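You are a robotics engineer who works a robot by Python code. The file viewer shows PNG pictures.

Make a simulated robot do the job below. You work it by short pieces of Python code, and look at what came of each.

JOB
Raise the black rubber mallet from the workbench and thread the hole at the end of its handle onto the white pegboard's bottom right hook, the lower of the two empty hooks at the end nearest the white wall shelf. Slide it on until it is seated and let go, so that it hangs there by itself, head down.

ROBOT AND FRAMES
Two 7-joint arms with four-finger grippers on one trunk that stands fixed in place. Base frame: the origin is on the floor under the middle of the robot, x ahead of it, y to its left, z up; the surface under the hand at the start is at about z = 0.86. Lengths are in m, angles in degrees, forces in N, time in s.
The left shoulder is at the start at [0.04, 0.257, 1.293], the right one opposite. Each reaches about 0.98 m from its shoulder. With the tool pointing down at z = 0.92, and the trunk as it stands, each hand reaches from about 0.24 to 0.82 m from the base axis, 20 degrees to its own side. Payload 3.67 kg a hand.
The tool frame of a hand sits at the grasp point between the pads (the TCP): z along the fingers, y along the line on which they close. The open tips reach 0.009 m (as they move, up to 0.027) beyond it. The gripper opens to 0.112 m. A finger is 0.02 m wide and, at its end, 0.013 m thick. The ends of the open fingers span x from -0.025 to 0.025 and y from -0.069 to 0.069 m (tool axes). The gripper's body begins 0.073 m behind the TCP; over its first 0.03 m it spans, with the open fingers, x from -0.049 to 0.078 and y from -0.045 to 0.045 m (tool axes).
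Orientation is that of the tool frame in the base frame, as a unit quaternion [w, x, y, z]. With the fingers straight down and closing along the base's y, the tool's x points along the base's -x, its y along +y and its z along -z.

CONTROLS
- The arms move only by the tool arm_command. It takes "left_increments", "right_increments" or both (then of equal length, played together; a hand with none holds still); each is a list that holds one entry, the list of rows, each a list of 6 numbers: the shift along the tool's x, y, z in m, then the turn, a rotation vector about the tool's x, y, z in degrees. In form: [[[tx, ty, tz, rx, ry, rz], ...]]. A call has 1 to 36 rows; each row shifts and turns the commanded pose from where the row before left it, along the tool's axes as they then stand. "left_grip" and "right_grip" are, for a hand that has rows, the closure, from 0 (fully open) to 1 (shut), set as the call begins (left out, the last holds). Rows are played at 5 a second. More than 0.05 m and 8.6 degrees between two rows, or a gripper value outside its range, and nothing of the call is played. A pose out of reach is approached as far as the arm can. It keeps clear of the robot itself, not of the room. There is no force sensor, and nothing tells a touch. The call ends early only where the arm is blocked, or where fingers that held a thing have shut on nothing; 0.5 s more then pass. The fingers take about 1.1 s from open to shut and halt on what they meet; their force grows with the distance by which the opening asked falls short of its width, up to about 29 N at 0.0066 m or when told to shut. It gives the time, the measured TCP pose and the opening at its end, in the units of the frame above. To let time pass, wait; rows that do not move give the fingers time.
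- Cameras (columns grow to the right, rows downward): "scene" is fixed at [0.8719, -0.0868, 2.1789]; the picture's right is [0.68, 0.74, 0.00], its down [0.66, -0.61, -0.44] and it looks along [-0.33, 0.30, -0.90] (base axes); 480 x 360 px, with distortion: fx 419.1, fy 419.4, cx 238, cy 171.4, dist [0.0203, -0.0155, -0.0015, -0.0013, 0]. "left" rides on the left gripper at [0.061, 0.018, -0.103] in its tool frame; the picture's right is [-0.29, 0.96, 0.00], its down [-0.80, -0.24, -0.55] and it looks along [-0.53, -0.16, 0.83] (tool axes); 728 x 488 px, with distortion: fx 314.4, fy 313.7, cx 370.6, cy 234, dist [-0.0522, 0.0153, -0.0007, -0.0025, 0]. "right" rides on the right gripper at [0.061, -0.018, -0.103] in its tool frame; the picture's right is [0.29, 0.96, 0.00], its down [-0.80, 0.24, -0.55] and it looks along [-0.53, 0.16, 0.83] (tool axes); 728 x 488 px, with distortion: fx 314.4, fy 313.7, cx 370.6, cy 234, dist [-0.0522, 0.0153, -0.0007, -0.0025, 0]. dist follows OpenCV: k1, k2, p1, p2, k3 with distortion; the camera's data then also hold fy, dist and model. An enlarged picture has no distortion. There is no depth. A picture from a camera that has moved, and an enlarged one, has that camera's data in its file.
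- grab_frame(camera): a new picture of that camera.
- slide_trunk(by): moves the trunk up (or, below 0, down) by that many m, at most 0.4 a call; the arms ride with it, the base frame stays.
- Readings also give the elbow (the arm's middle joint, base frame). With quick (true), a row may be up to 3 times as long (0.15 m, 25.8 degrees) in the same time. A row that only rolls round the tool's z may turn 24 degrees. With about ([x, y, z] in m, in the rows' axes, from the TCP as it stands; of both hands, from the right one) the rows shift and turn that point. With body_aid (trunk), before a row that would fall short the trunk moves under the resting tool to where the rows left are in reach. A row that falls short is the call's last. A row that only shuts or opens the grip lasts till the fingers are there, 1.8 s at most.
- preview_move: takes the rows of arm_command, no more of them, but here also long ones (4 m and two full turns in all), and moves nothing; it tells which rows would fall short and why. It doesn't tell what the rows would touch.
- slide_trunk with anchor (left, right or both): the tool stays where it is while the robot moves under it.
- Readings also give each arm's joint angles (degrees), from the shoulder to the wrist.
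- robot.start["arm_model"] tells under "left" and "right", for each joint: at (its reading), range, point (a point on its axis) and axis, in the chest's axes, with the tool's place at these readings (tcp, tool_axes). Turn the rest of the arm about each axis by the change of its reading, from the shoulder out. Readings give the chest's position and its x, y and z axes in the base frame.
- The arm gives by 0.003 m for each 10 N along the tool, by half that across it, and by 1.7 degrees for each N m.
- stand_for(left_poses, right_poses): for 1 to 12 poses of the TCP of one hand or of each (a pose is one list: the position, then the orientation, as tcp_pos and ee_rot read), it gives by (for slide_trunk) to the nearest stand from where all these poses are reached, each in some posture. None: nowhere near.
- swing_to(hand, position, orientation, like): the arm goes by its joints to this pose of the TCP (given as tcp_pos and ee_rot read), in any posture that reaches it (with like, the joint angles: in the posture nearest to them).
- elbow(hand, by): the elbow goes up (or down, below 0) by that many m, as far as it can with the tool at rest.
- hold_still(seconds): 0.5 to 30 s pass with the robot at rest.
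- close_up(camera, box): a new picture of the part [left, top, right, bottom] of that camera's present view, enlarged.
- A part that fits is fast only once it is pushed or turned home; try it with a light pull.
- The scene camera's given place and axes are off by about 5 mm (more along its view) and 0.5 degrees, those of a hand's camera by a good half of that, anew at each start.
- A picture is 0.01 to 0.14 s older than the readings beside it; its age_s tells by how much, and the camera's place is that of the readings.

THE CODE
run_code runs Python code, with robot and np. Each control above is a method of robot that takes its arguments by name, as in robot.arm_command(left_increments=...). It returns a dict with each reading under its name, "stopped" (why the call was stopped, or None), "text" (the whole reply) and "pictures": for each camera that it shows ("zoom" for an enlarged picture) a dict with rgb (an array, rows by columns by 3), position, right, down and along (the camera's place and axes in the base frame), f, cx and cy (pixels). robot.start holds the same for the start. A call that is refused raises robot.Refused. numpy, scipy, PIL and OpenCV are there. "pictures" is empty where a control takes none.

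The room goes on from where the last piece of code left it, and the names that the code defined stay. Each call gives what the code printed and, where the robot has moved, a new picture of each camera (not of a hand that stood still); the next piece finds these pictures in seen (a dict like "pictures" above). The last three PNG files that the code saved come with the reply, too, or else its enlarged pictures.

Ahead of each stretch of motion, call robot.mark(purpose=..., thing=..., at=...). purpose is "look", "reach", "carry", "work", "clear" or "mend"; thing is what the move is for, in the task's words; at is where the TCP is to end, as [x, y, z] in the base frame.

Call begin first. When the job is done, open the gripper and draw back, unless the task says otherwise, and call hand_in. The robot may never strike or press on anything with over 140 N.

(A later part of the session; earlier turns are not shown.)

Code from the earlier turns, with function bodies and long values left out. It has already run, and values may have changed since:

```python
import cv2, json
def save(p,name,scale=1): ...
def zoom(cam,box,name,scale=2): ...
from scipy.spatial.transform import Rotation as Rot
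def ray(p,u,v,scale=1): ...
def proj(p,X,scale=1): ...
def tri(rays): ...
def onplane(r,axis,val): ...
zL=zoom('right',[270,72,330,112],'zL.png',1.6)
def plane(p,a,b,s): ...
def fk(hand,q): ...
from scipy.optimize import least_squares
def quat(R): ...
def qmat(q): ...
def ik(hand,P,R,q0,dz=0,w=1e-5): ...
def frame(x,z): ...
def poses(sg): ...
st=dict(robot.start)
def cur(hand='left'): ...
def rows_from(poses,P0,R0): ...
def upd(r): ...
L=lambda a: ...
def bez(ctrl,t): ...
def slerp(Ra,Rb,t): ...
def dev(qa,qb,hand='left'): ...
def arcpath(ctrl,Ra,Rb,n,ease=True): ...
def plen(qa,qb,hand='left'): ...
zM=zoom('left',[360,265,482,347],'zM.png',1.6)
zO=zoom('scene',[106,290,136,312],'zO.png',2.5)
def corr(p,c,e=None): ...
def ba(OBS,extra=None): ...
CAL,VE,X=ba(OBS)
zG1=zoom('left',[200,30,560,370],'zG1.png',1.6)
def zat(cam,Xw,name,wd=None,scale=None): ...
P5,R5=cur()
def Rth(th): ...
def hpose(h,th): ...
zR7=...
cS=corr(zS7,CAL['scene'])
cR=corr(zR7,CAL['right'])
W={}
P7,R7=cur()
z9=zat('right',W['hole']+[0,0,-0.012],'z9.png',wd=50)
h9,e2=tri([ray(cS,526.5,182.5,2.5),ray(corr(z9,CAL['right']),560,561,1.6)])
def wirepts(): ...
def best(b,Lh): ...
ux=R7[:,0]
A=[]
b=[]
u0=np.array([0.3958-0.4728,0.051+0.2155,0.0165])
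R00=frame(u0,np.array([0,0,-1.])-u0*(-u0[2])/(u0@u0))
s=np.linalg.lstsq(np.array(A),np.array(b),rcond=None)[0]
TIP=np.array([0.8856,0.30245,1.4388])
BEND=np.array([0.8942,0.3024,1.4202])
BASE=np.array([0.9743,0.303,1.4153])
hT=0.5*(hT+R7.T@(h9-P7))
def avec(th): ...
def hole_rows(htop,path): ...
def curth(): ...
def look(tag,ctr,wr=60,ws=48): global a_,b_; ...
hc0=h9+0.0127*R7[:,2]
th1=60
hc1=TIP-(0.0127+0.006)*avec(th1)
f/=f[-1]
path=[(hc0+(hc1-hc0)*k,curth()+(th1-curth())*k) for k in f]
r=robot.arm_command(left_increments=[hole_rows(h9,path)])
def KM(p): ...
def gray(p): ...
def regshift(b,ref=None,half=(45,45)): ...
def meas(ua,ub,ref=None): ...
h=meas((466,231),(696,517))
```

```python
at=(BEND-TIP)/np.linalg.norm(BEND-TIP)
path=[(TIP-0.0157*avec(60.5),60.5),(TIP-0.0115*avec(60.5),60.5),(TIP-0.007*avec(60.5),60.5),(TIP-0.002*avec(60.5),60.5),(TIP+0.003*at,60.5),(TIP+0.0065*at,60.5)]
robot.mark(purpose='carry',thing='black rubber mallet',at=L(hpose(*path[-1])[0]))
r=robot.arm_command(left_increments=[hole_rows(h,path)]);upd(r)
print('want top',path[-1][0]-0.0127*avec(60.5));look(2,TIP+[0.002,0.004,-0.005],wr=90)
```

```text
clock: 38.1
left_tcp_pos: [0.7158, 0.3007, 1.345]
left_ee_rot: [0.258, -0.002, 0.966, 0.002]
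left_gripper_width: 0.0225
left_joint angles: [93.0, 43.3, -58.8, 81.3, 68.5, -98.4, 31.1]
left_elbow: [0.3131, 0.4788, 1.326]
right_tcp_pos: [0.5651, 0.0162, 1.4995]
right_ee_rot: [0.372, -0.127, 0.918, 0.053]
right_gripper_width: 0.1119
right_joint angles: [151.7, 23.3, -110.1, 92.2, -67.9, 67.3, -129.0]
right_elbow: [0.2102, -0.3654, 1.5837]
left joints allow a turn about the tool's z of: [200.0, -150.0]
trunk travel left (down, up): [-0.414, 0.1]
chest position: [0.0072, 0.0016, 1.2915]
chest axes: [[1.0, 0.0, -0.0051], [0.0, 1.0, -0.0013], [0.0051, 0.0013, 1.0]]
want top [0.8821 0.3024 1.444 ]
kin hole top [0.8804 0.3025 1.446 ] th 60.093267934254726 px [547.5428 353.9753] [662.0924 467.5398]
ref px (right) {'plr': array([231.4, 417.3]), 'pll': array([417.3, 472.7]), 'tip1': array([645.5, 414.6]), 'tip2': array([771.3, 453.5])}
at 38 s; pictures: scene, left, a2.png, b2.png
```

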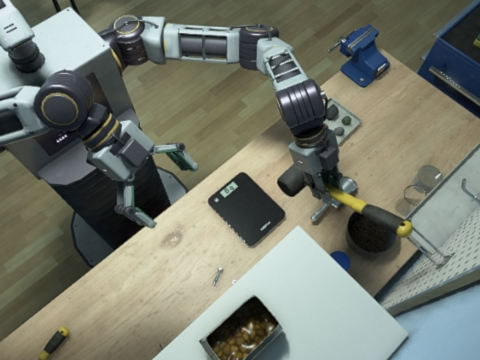

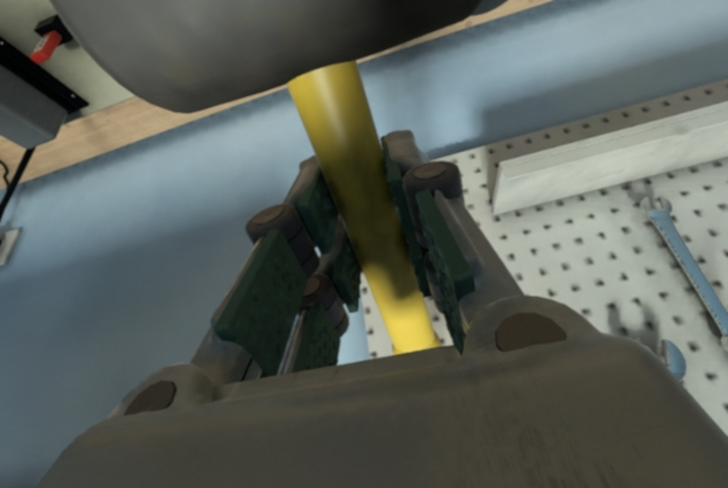

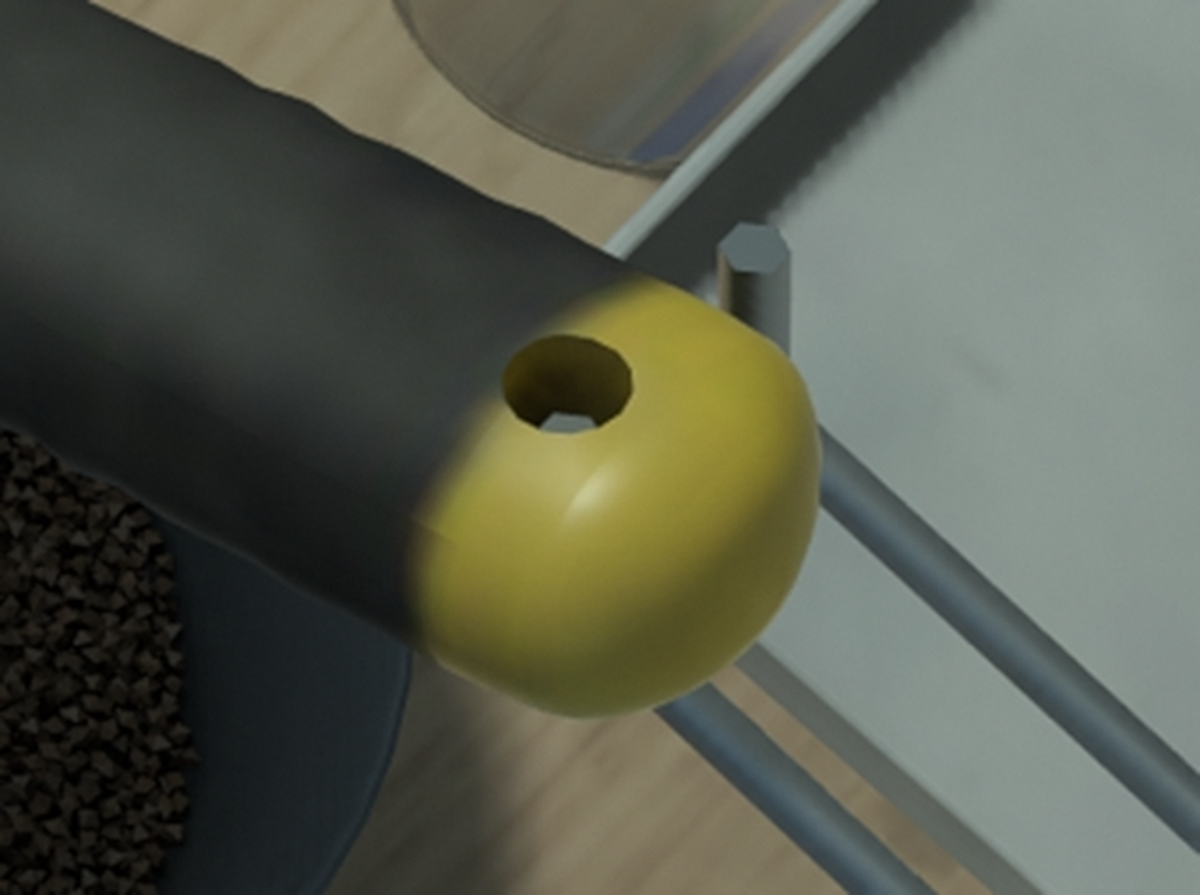

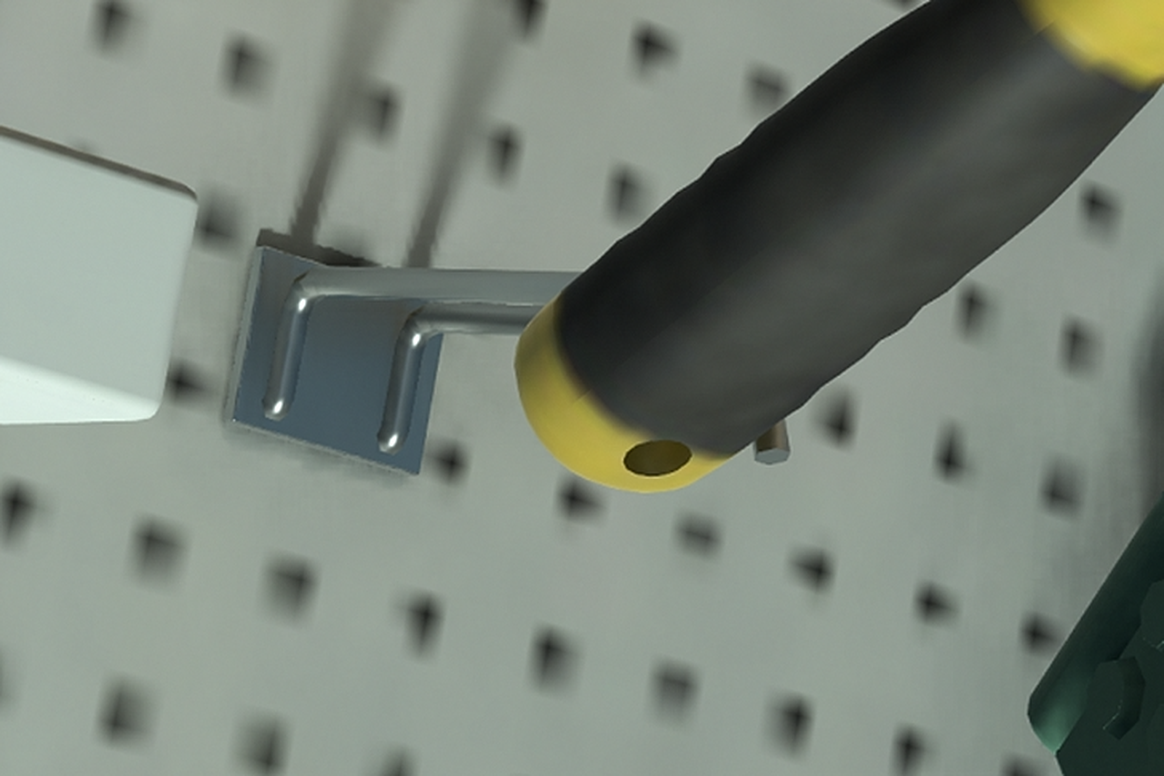

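```python
h=meas((567.5,384),(657,458))
def bendpose(b):
    sp,th,c=best(b,24);return BEND+1e-3*np.array([c[0],0,c[1]]),float(th)
path=[bendpose(b) for b in (10.5,9,7.5,6,4.5,3,1.5,0)]
print([p[1] for p in path])
robot.mark(purpose='carry',thing='black rubber mallet',at=L(hpose(*path[-1])[0]))
r=robot.arm_command(left_increments=[hole_rows(h,path)]);upd(r)
print('want top',path[-1][0]-0.0127*avec(path[-1][1]));look(3,BEND+[0.0,0.004,0.005],wr=90)
zG2=zoom('left',[200,30,560,370],'zG2.png',1.6)
```

```text
shift [-0.3593  1.128 ] 0.9776179 hole top [0.8827 0.3029 1.4443] [0.0003 0.0003] vis-kin (tool,mm) [-1.1267  0.4222  2.6601]
tip rel centre (tool,mm) [ 0.2628 -0.4868 -6.5114] bend [ 2.0822 -0.6316 13.8992] centre-bend world [-5.1281  0.5694 13.0882]
[59.5, 55.0, 51.0, 47.5, 44.0, 40.5, 37.5, 34.5]
clock: 40.4
left_tcp_pos: [0.7614, 0.3002, 1.2898]
left_ee_rot: [0.481, -0.002, 0.877, -0.002]
left_gripper_width: 0.0215
left_joint angles: [79.5, 52.4, -60.7, 95.6, 48.7, -66.5, 41.6]
left_elbow: [0.278, 0.5171, 1.2632]
right_tcp_pos: [0.5567, 0.0138, 1.5026]
right_ee_rot: [0.375, -0.127, 0.917, 0.053]
right_gripper_width: 0.1119
right_joint angles: [151.1, 22.9, -110.2, 91.1, -67.9, 67.3, -129.6]
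right_elbow: [0.2131, -0.3678, 1.5792]
left joints allow a turn about the tool's z of: [220.0, -190.0]
trunk travel left (down, up): [-0.414, 0.1]
chest position: [-0.0059, 0.0004, 1.2915]
chest axes: [[1.0, 0.0001, 0.0043], [-0.0001, 1.0, -0.0004], [-0.0043, 0.0004, 1.0]]
want top [0.8857 0.3024 1.4303]
kin hole top [0.8606 0.3025 1.4556] th 32.513682475072436 px [351.2758  19.517 ] [764.8403 586.1449]
ref px (right) {'plr': array([256.3, 468.5]), 'pll': array([440.3, 523.9]), 'tip1': array([661.9, 464.1]), 'tip2': array([786.4, 503.1])}
at 40 s; pictures: scene, right, left, a3.png, b3.png, zG2.png
```

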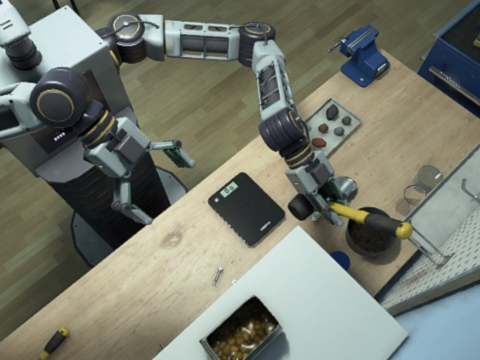

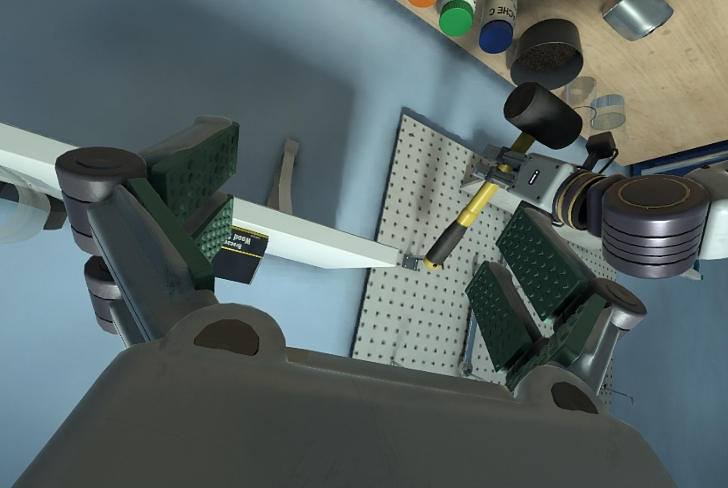

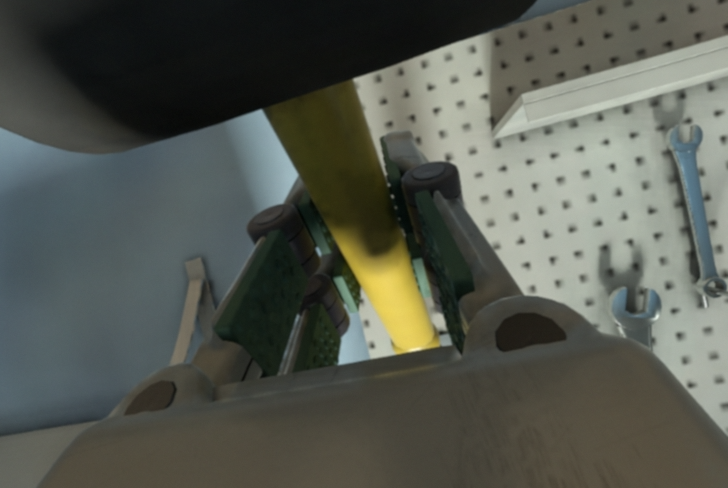

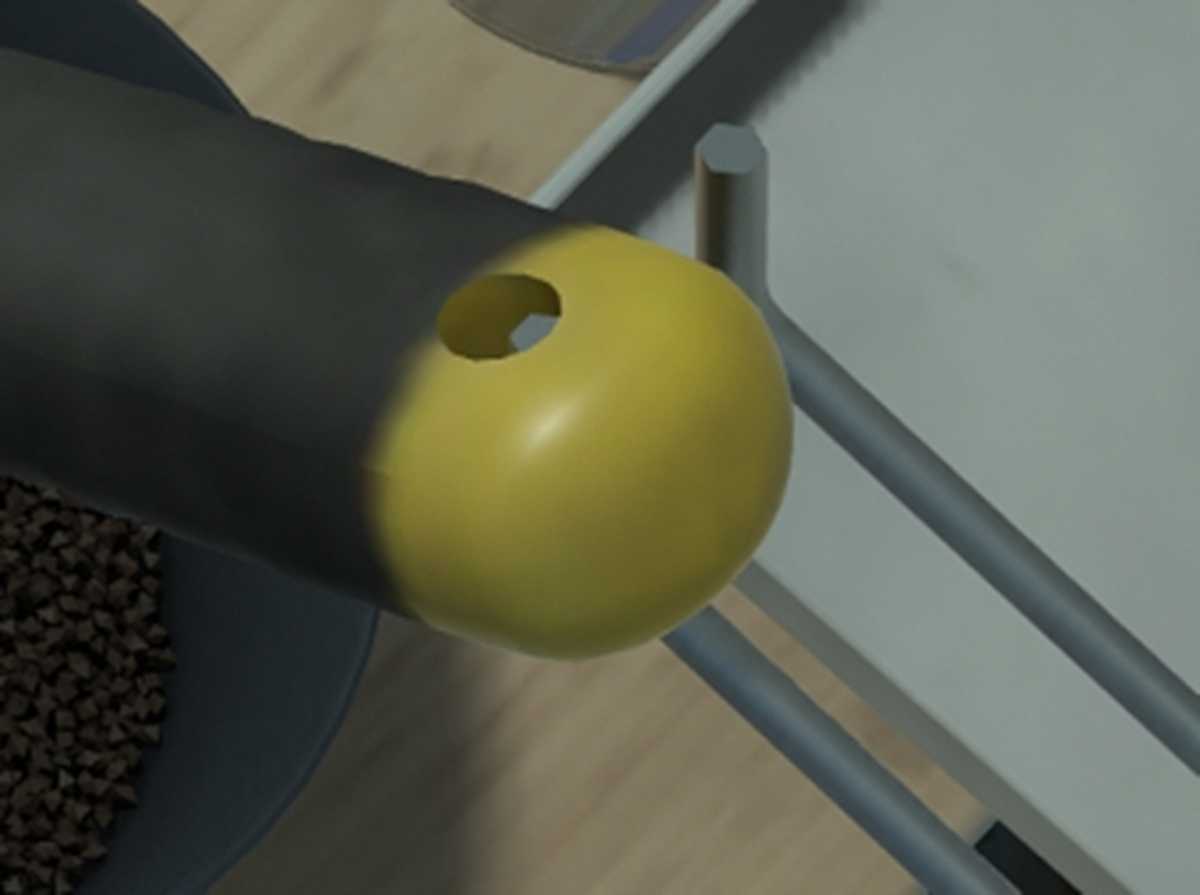

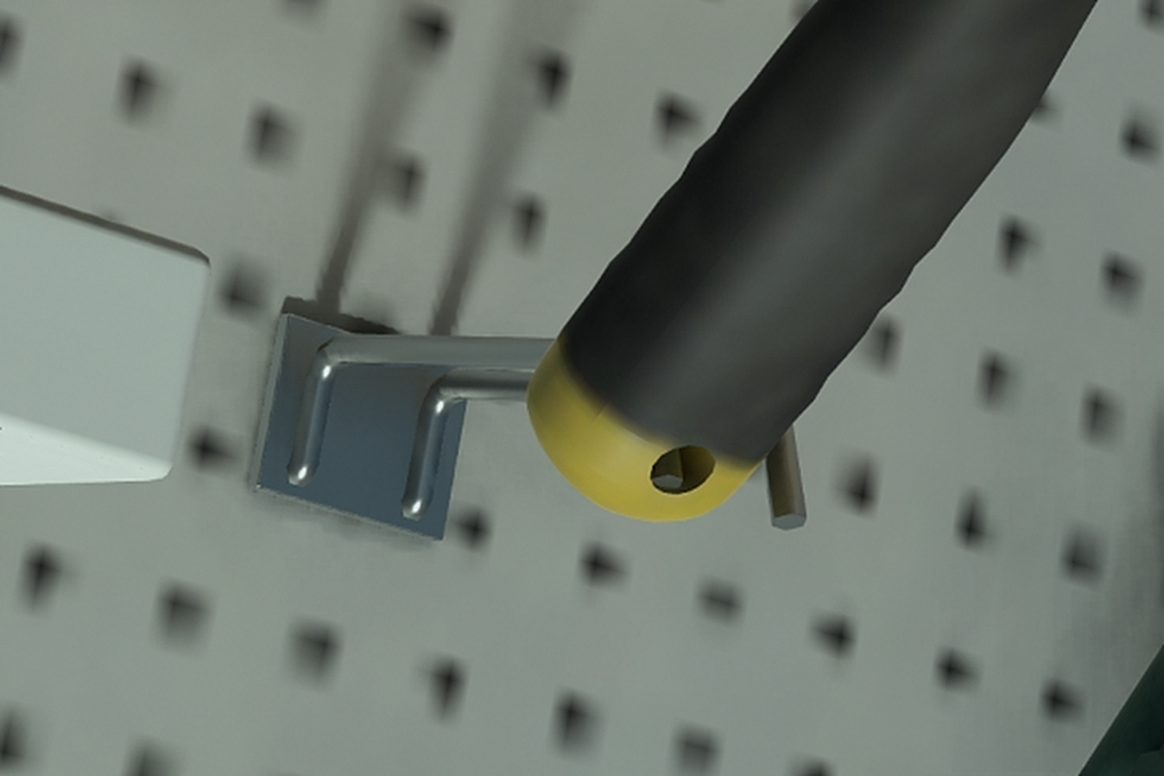

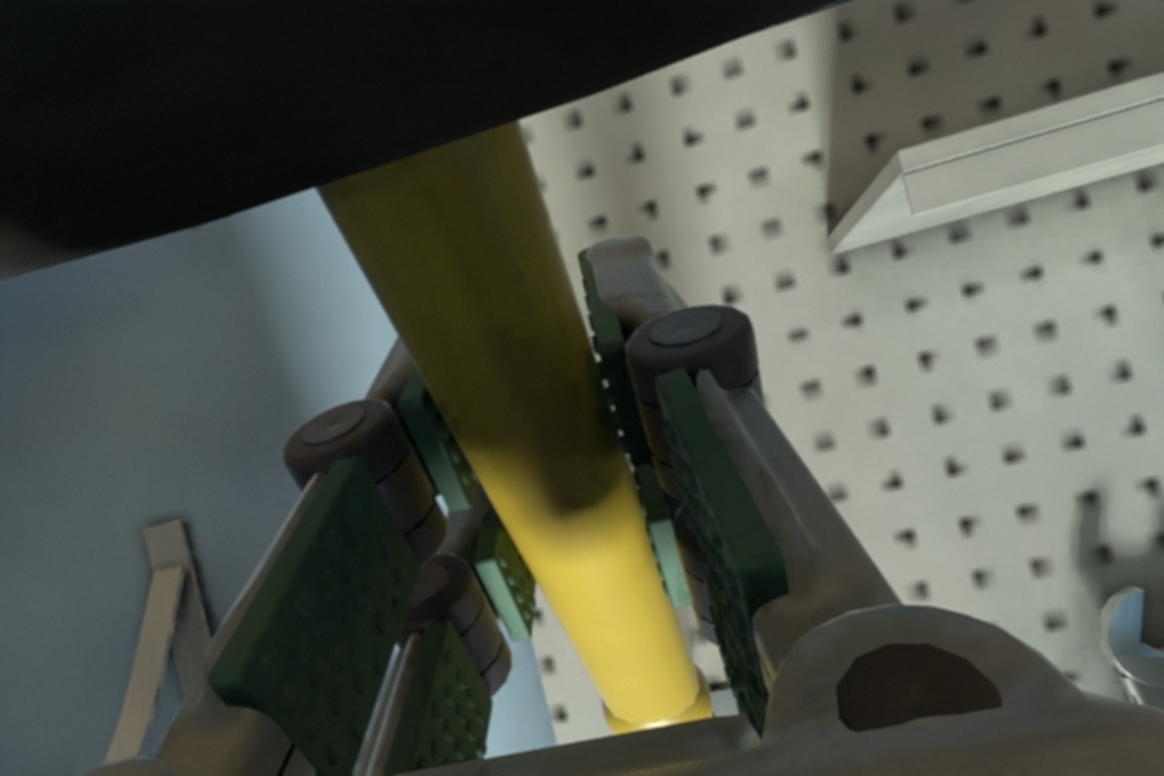

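```python
h=meas((499.5,317),(682.5,469.5))
Pj,Rj=cur();print('aim',hpose(*path[-1])[0],'is',Pj, Rj.T@(Pj-hpose(*path[-1])[0]))
print('hole top in tool',Rj.T@(h-Pj))
def shaft_axis(p,P,R,Ledge,Redge,s=1.6):
    c=corr(p,CAL['left']);o=R.T@(c['position']-P);ns=[]
    for e in (Ledge,Redge):
        n,_=plane(c,e[0],e[1],s);ns.append(R.T@n)
    out=[]
    for x in (-0.05,0,0.05):
        A=np.array([n[1:] for n in ns]);hw=[np.hypot(0.0119*n[1],0.0095*n[2]) for n in ns]
        b=np.array([ns[0]@o-ns[0][0]*x+hw[0]*np.sign(ns[0][1]),ns[1]@o-ns[1][0]*x-hw[1]*np.sign(ns[1][1])])
        out.append(np.r_[x,np.linalg.solve(A,b)])
    return np.array(out)
print(shaft_axis(zG1,P5,R5,((371,130),(606,712)),((526,79),(700,688))))
print(shaft_axis(zG2,Pj,Rj,((318,189),(605,708)),((519,121),(698,673))))
zS8=zoom('scene',[270,140,430,260],'zS8.png',2.5);zR8=zoom('right',[380,70,700,285],'zR8.png',1.6)
```

```text
shift [-0.2797 15.557 ] 0.9622713 hole top [0.8821 0.3024 1.4372] [0.0005 0.0005] vis-kin (tool,mm) [ 3.9342 -0.0262 28.0884]
tip rel centre (tool,mm) [ -3.2505   0.0219 -10.6573] bend [7.8116 0.0593 6.5923] centre-bend world [-1.3602 -0.0065 10.1308]
aim [0.7809 0.3012 1.2681] is [0.7614 0.3002 1.2898] [-0.0079 -0.001  -0.0281]
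hole top in tool [-0.1892  0.0012  0.0226]
[[-0.05    0.0002  0.0082]
 [ 0.      0.0001  0.0092]
 [ 0.05   -0.      0.0103]]
[[-0.05    0.0033 -0.0014]
 [ 0.      0.0029 -0.0109]
 [ 0.05    0.0025 -0.0203]]
at 40 s; pictures: zS8.png, zR8.png
```

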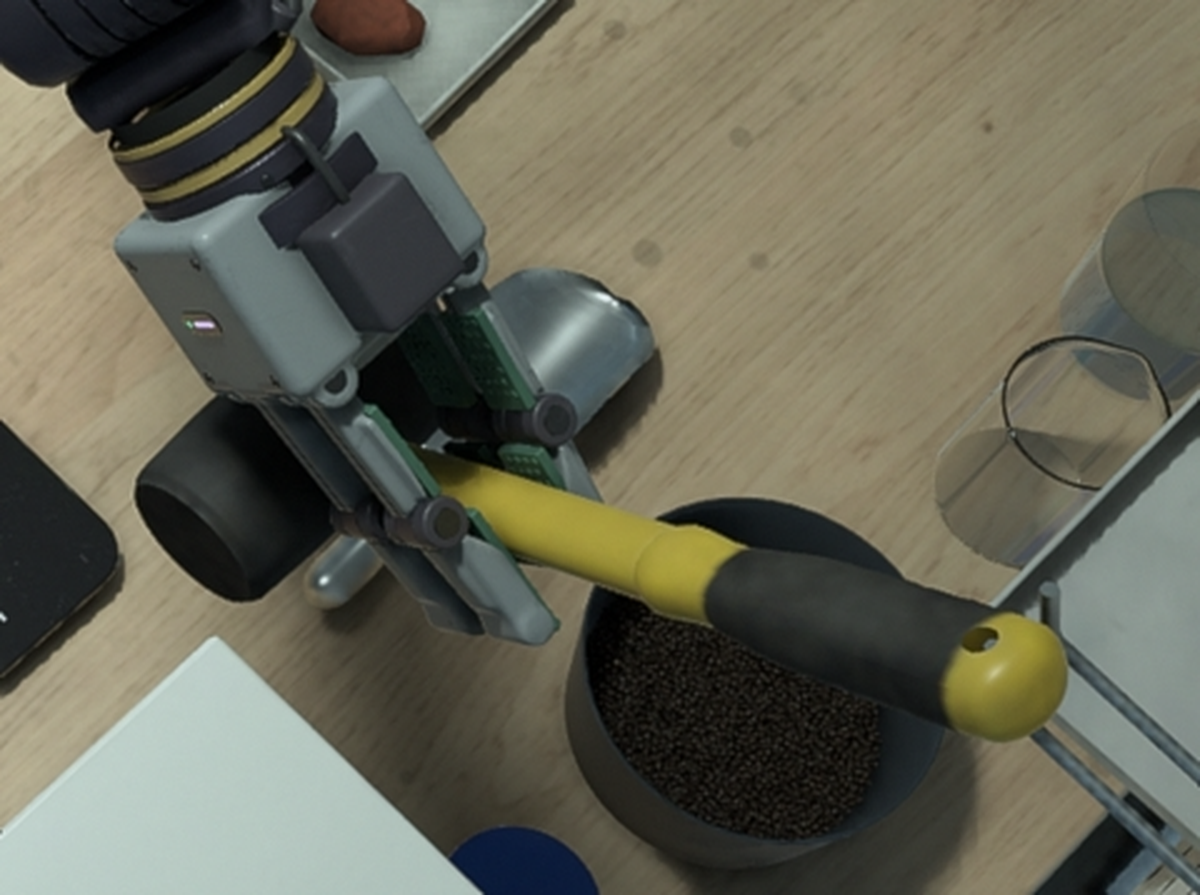

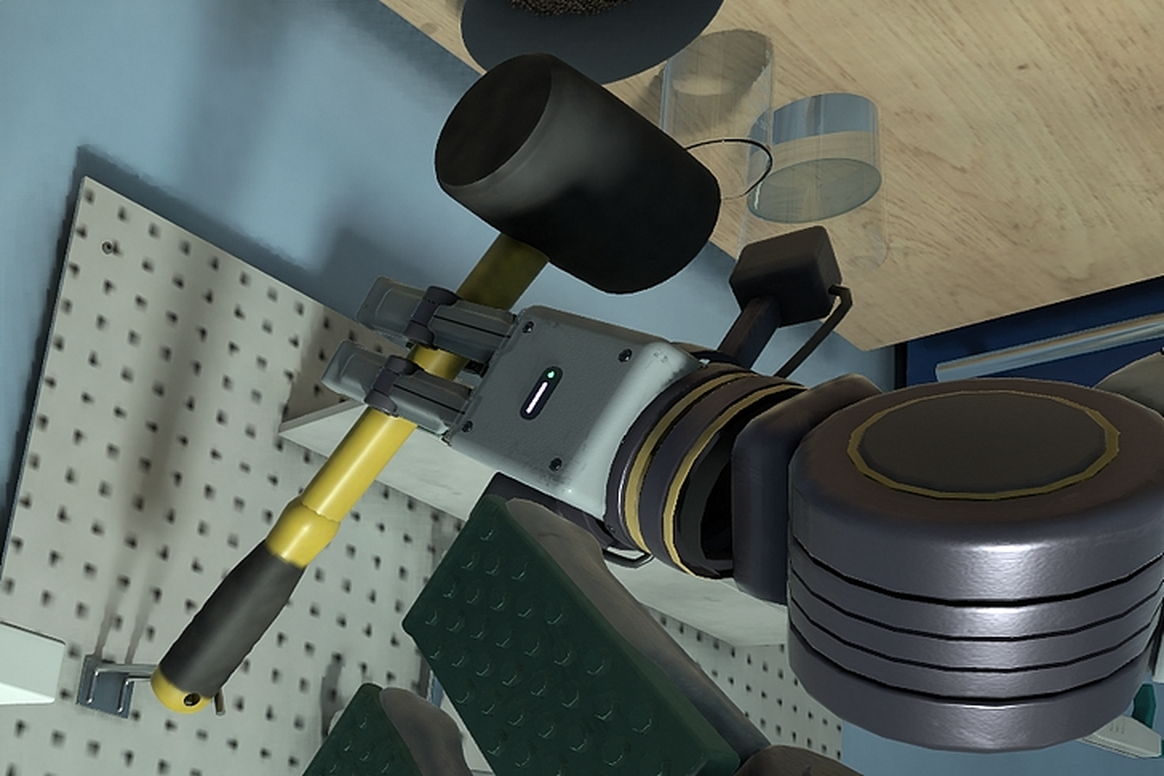

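```python
print(r['stopped'])
aimP,aimR=hpose(*path[-1]);aimP=aimP-np.array([0.0023,0.0004,-0.0017])
tgtP=Pj+[0,0.0005,0];tgtR=Rth(33.2)
ps,_=arcpath([aimP,tgtP],aimR,tgtR,4)
robot.mark(purpose='mend',thing='black rubber mallet',at=L(tgtP))
r=robot.arm_command(left_increments=[rows_from(ps,aimP,aimR)]);upd(r);CP,CR=tgtP,tgtR;print(CP)
look(4,BEND+[0.0,0.004,0.005],wr=90)
zG3=zoom('left',[200,30,560,370],'zG3.png',1.6)
```

```text
None
clock: 41.7
left_tcp_pos: [0.7584, 0.2993, 1.2924]
left_ee_rot: [0.47, -0.001, 0.883, -0.003]
left_gripper_width: 0.0215
left_joint angles: [80.0, 53.2, -59.9, 97.3, 50.2, -68.8, 41.4]
left_elbow: [0.2698, 0.5205, 1.2658]
right_tcp_pos: [0.5636, 0.0149, 1.5006]
right_ee_rot: [0.372, -0.127, 0.918, 0.053]
right_gripper_width: 0.1119
right_joint angles: [151.4, 23.1, -110.1, 91.6, -67.8, 67.5, -129.4]
right_elbow: [0.2069, -0.367, 1.5823]
left joints allow a turn about the tool's z of: [220.0, -190.0]
trunk travel left (down, up): [-0.414, 0.1]
chest position: [0.0049, 0.0016, 1.2908]
chest axes: [[1.0, -0.0004, -0.0028], [0.0004, 1.0, -0.0012], [0.0028, 0.0012, 1.0]]
[0.7614 0.3007 1.2898]
kin hole top [0.8617 0.3015 1.4556] th 33.94879600210637 px [354.8024  39.0706] [751.4808 588.5587]
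ref px (right) {'plr': array([245.1, 470.1]), 'pll': array([430.4, 525.2]), 'tip1': array([657.8, 466.2]), 'tip2': array([783.2, 504.9])}
at 42 s; pictures: scene, right, left, a4.png, b4.png, zG3.png
```

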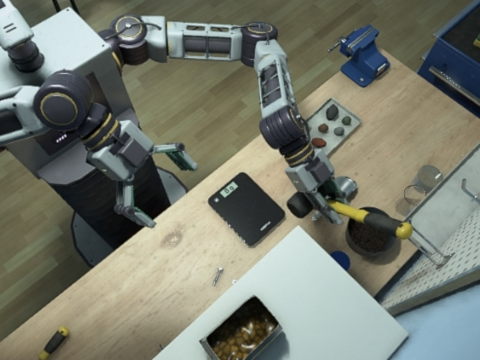

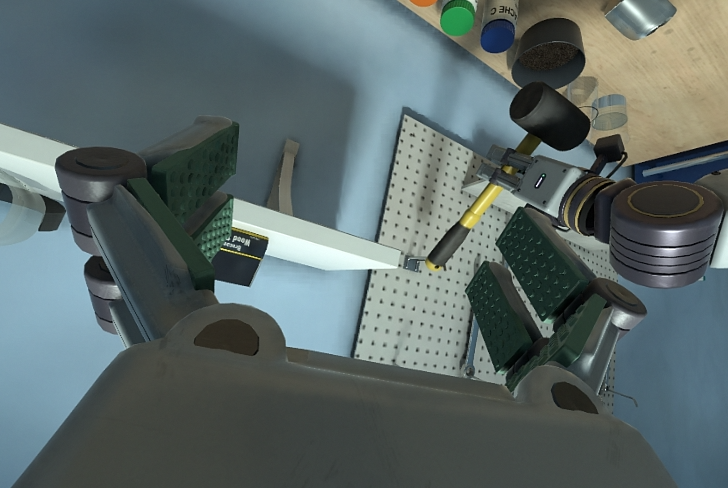

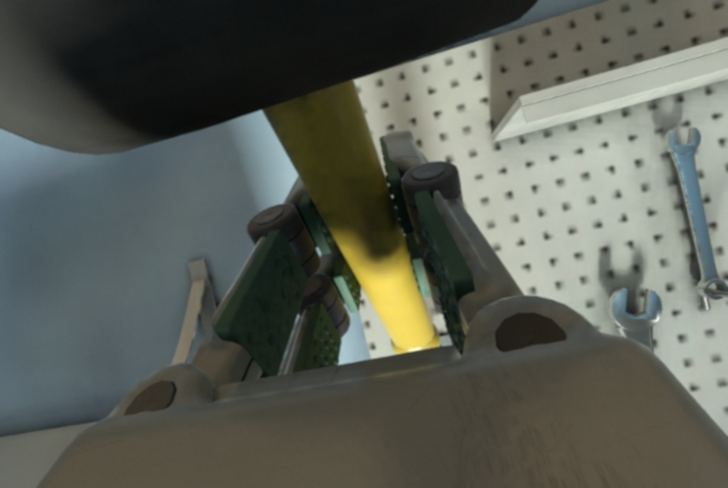

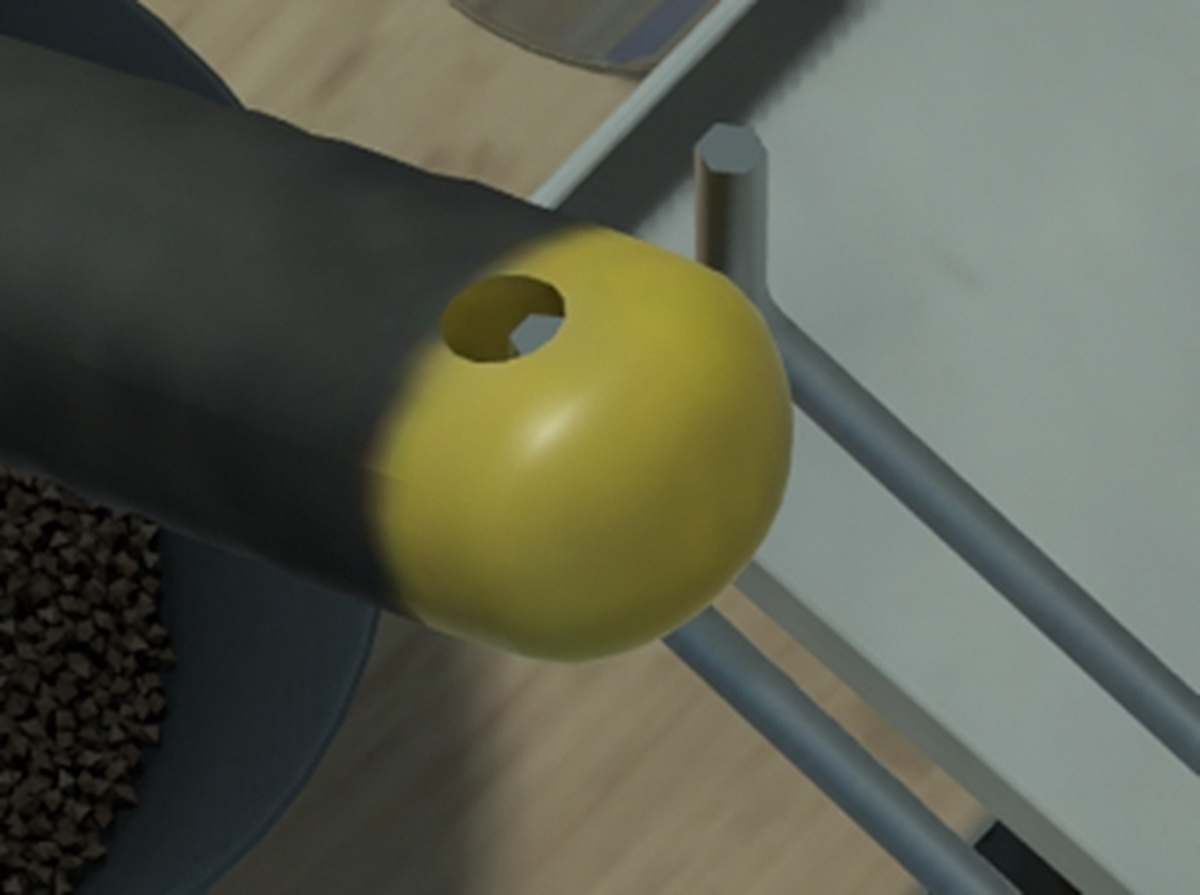

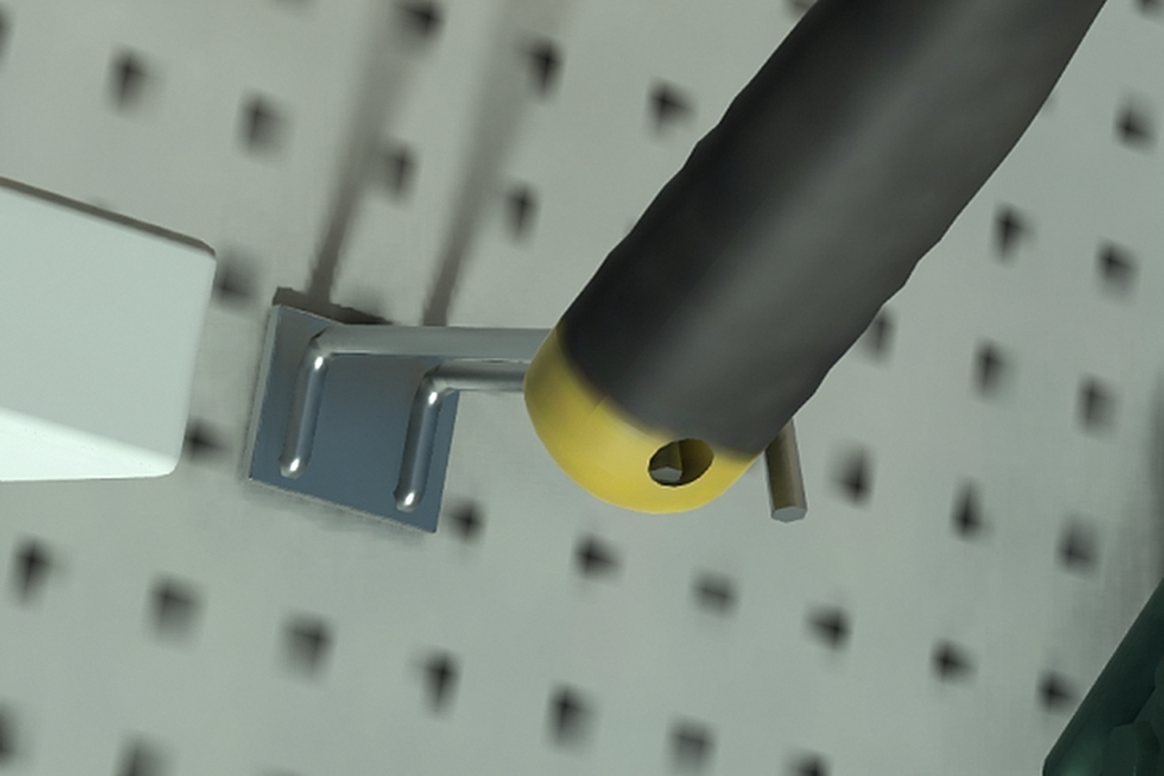

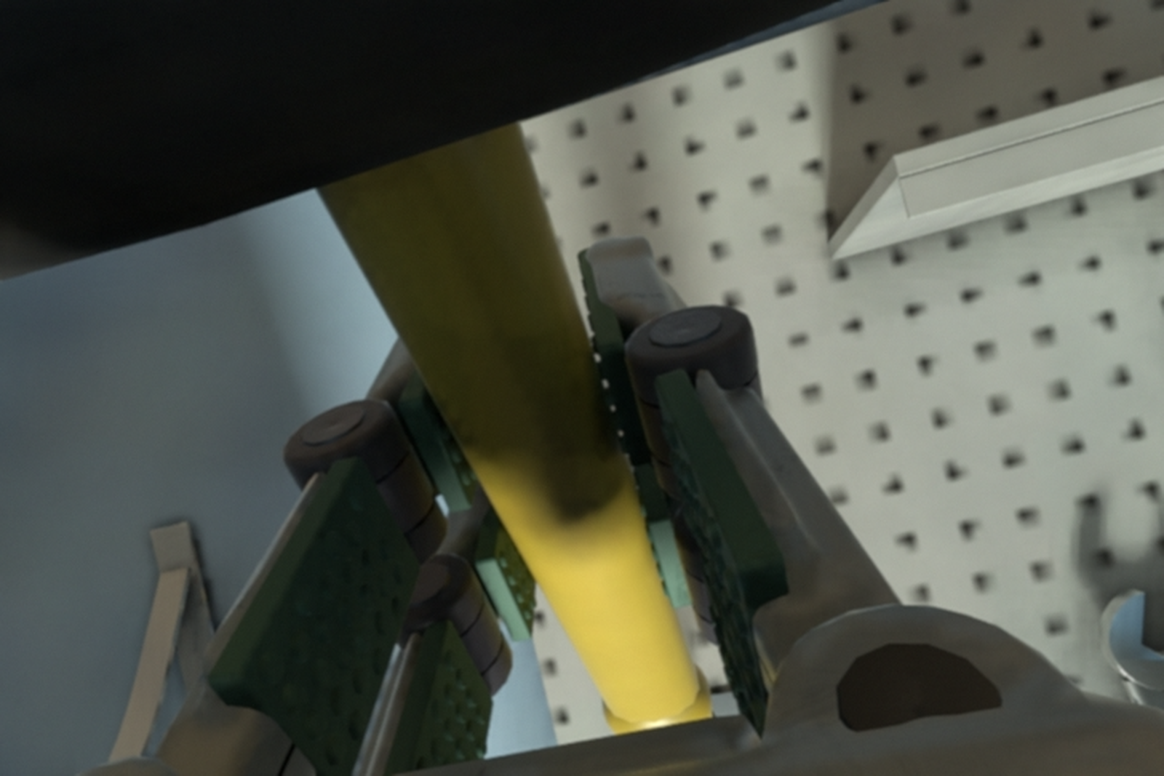

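```python
h=meas((503.5,318.5),(680.5,462.5))
Pk,Rk=cur()
zS9=zoom('scene',[325,190,415,257],'zS9.png',2.5);zR9=zoom('right',[390,175,540,275],'zR9.png',1.6)
a5=zat('scene',TIP,'a5.png',wd=16)
print('tip px',proj(corr(a5,CAL['scene']),TIP,2.5))
```

```text
shift [2.9657 6.5785] 0.9715059 hole top [0.8824 0.3025 1.4372] [0.0004 0.0004] vis-kin (tool,mm) [ 3.7287  1.1566 27.5112]
tip rel centre (tool,mm) [ -3.1237  -0.034  -10.9763] bend [7.5028 0.041  6.5449] centre-bend world [-1.2393  0.0219  9.8789]
tip px [592.3951 467.9956]
at 42 s; pictures: zS9.png, zR9.png, a5.png
```

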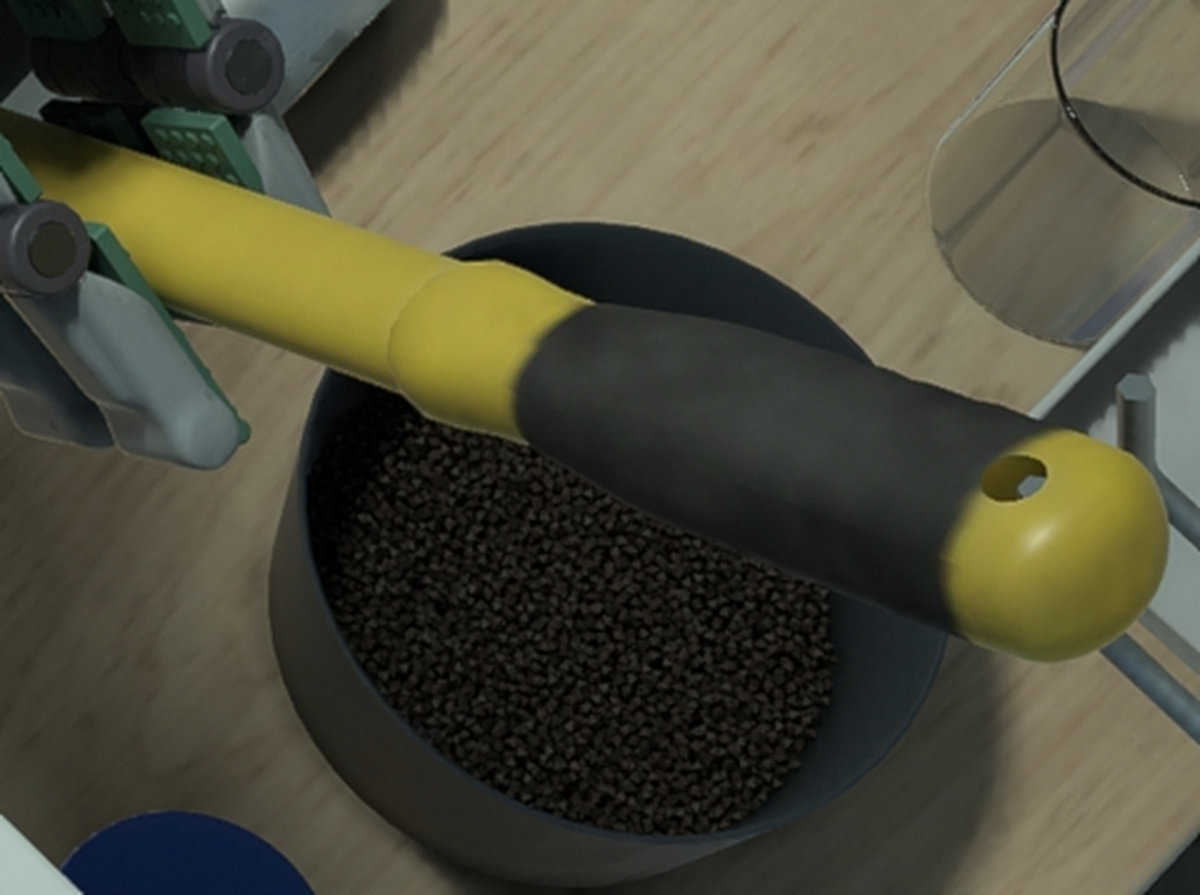

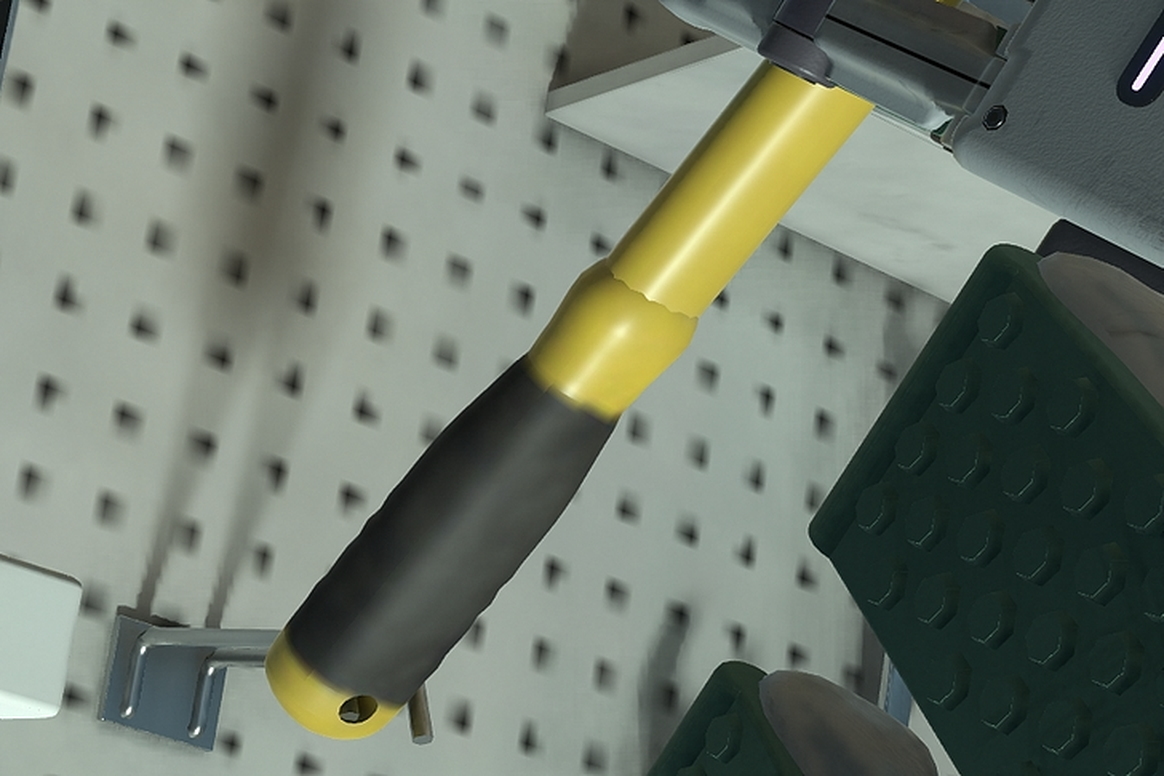

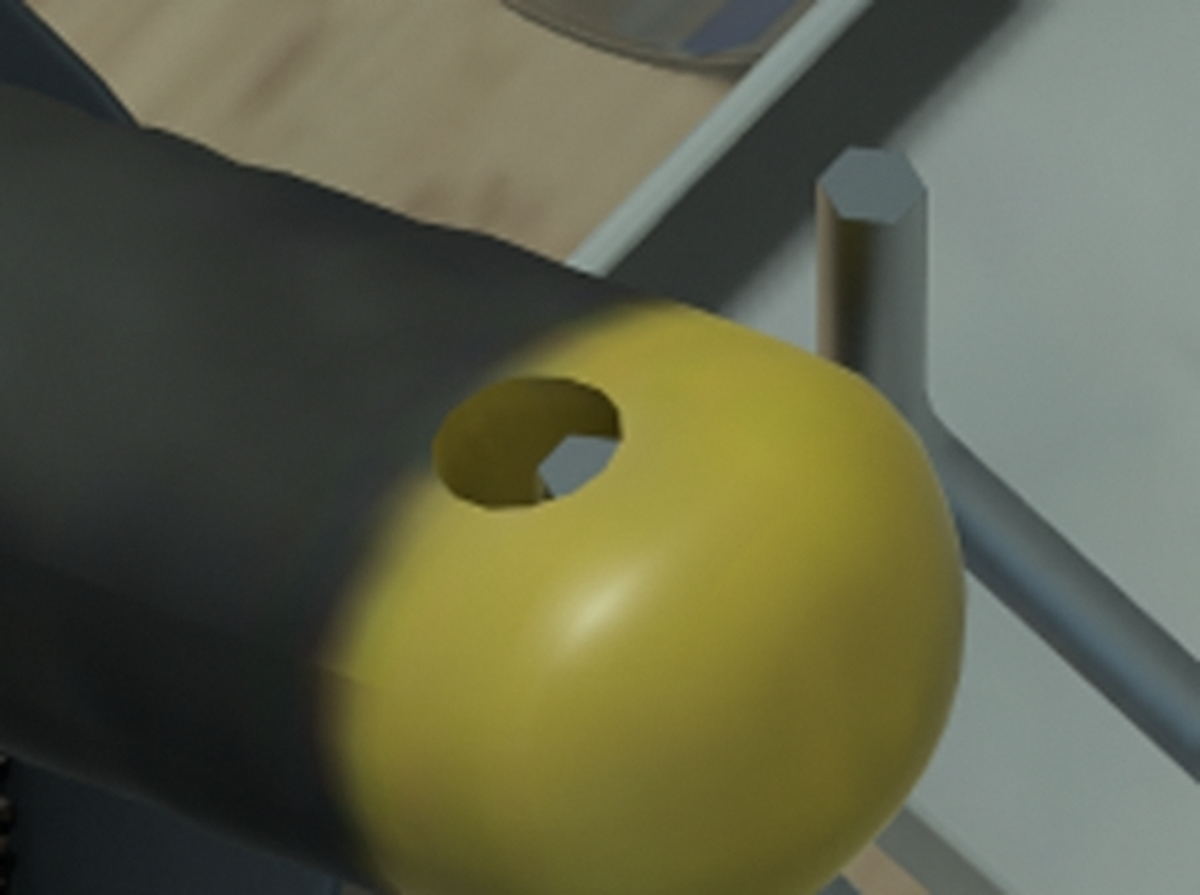

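```python
def mallet_pose(h,pS,uS,hS,pR,uR,hR):
    # uS,uR: shaft midline pixel far from the hole ; hS,hR: hole pixel in the same pictures
    c1=corr(pS,CAL['scene']);c2=corr(pR,CAL['right'])
    r1=ray(c1,*(np.array(uS)+proj(c1,h,2.5)-hS),2.5);r2=ray(c2,*(np.array(uR)+proj(c2,h,1.6)-hR),1.6)
    def Rm(x): return Rth(x[0])@Rot.from_euler('z',x[1],degrees=True).as_matrix()
    def f(x):
        R=Rm(x);c=h+0.0127*R[:,2];out=[]
        for o,d in (r1,r2):
            n=np.cross(d,R[:,0]);out.append(1e3*n@(c-o)/np.linalg.norm(n))
        return out+[x[1]/3]
    s=least_squares(f,[45,0]);print('theta,psi',s.x,s.fun);return Rm(s.x)
Rm=mallet_pose(h,zS9,((277+228)/2,(196+324)/2),(1013.5,478),zR9,((763+853)/2,(62+129)/2),(358,709))
def wire_in(h,Rm):
    for nm,Xw in (('tip',TIP),('bend',BEND),('shank+4',BEND+0.05*(BASE-BEND)),('shank+8',BEND+0.1*(BASE-BEND))): print(nm,1e3*Rm.T@(Xw-h))
wire_in(h,Rm)
print('TCP in mallet frame',Rm.T@(Pk-h),np.degrees(Rot.from_matrix(Rm.T@Rk).as_rotvec()))
```

```text
theta,psi [46.1657  0.1773] [-0.0392  0.0325  0.0591]
tip [-3.4179 -0.0166  1.0235]
bend [ 3.2603 -0.0873 20.3967]
shank+4 [ 0.5411 -0.0489 23.3472]
shank+8 [-2.1781 -0.0104 26.2977]
TCP in mallet frame [ 0.1897 -0.0038  0.0185] [  0.2577 -12.2167  -0.4116]
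at 42 s; pictures: none, as the robot has not moved
```

```python
thm=46.17
Rm0=Rth(thm);tM=Rm0.T@(Pk-h);tM[1]=0;dth=curth()-thm
YC=0.3004
def cmd(th,along,lat=3.3,pre=1.5):
    R=Rth(th);htop=BEND-R@np.array([lat,0,along])*1e-3
    P=htop+R@tM;P[1]=YC
    return P,Rth(th+dth+pre)
def adv(th,far=24.4):
    t=np.radians(th-3.5);return far-(6.7-2.45*(1/np.cos(t)-1.056))/np.tan(t)
def go(ps,purpose='carry',grip=None):
    global CP,CR,r
    robot.mark(purpose=purpose,thing='black rubber mallet',at=L(ps[-1][0]))
    kw={} if grip is None else dict(left_grip=grip)
    r=robot.arm_command(left_increments=[rows_from(ps,CP,CR)],**kw)
    for k,v in r.items():
        if k not in('pictures','text'): st[k]=v
    CP,CR=ps[-1];P,R=cur()
    print('stopped',r['stopped'],'w',st['left_gripper_width'],'P',P,'dev tool mm',1e3*CR.T@(P-CP),'deg',np.degrees(Rot.from_matrix(CR.T@R).as_rotvec()),'chest',st['chest position'])
def look2(tag,ctr):
    global a_,b_
    a_=zat('scene',ctr,f'a{tag}.png',wd=48);b_=zat('right',ctr+[0.018,0,0],f'b{tag}.png',wd=90)
ps=[cmd(47.2,20.3,3.2,0.2),cmd(48.5,19.8,3.1,0.8),cmd(49,19.2,3.1,1.3),cmd(49,adv(49),3.1,1.6)]
go(ps,'mend');look2(5,BEND+[0.0,0.004,0.005])
```

```text
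stopped None w 0.0215 P [0.7512 0.3019 1.2973] dev tool mm [ 1.7251  1.5    -1.2406] deg [-0.0533 -0.7398  0.1531] chest [0.0061, 0.0016, 1.2902]
at 43 s; pictures: scene, left, a5.png, b5.png
```

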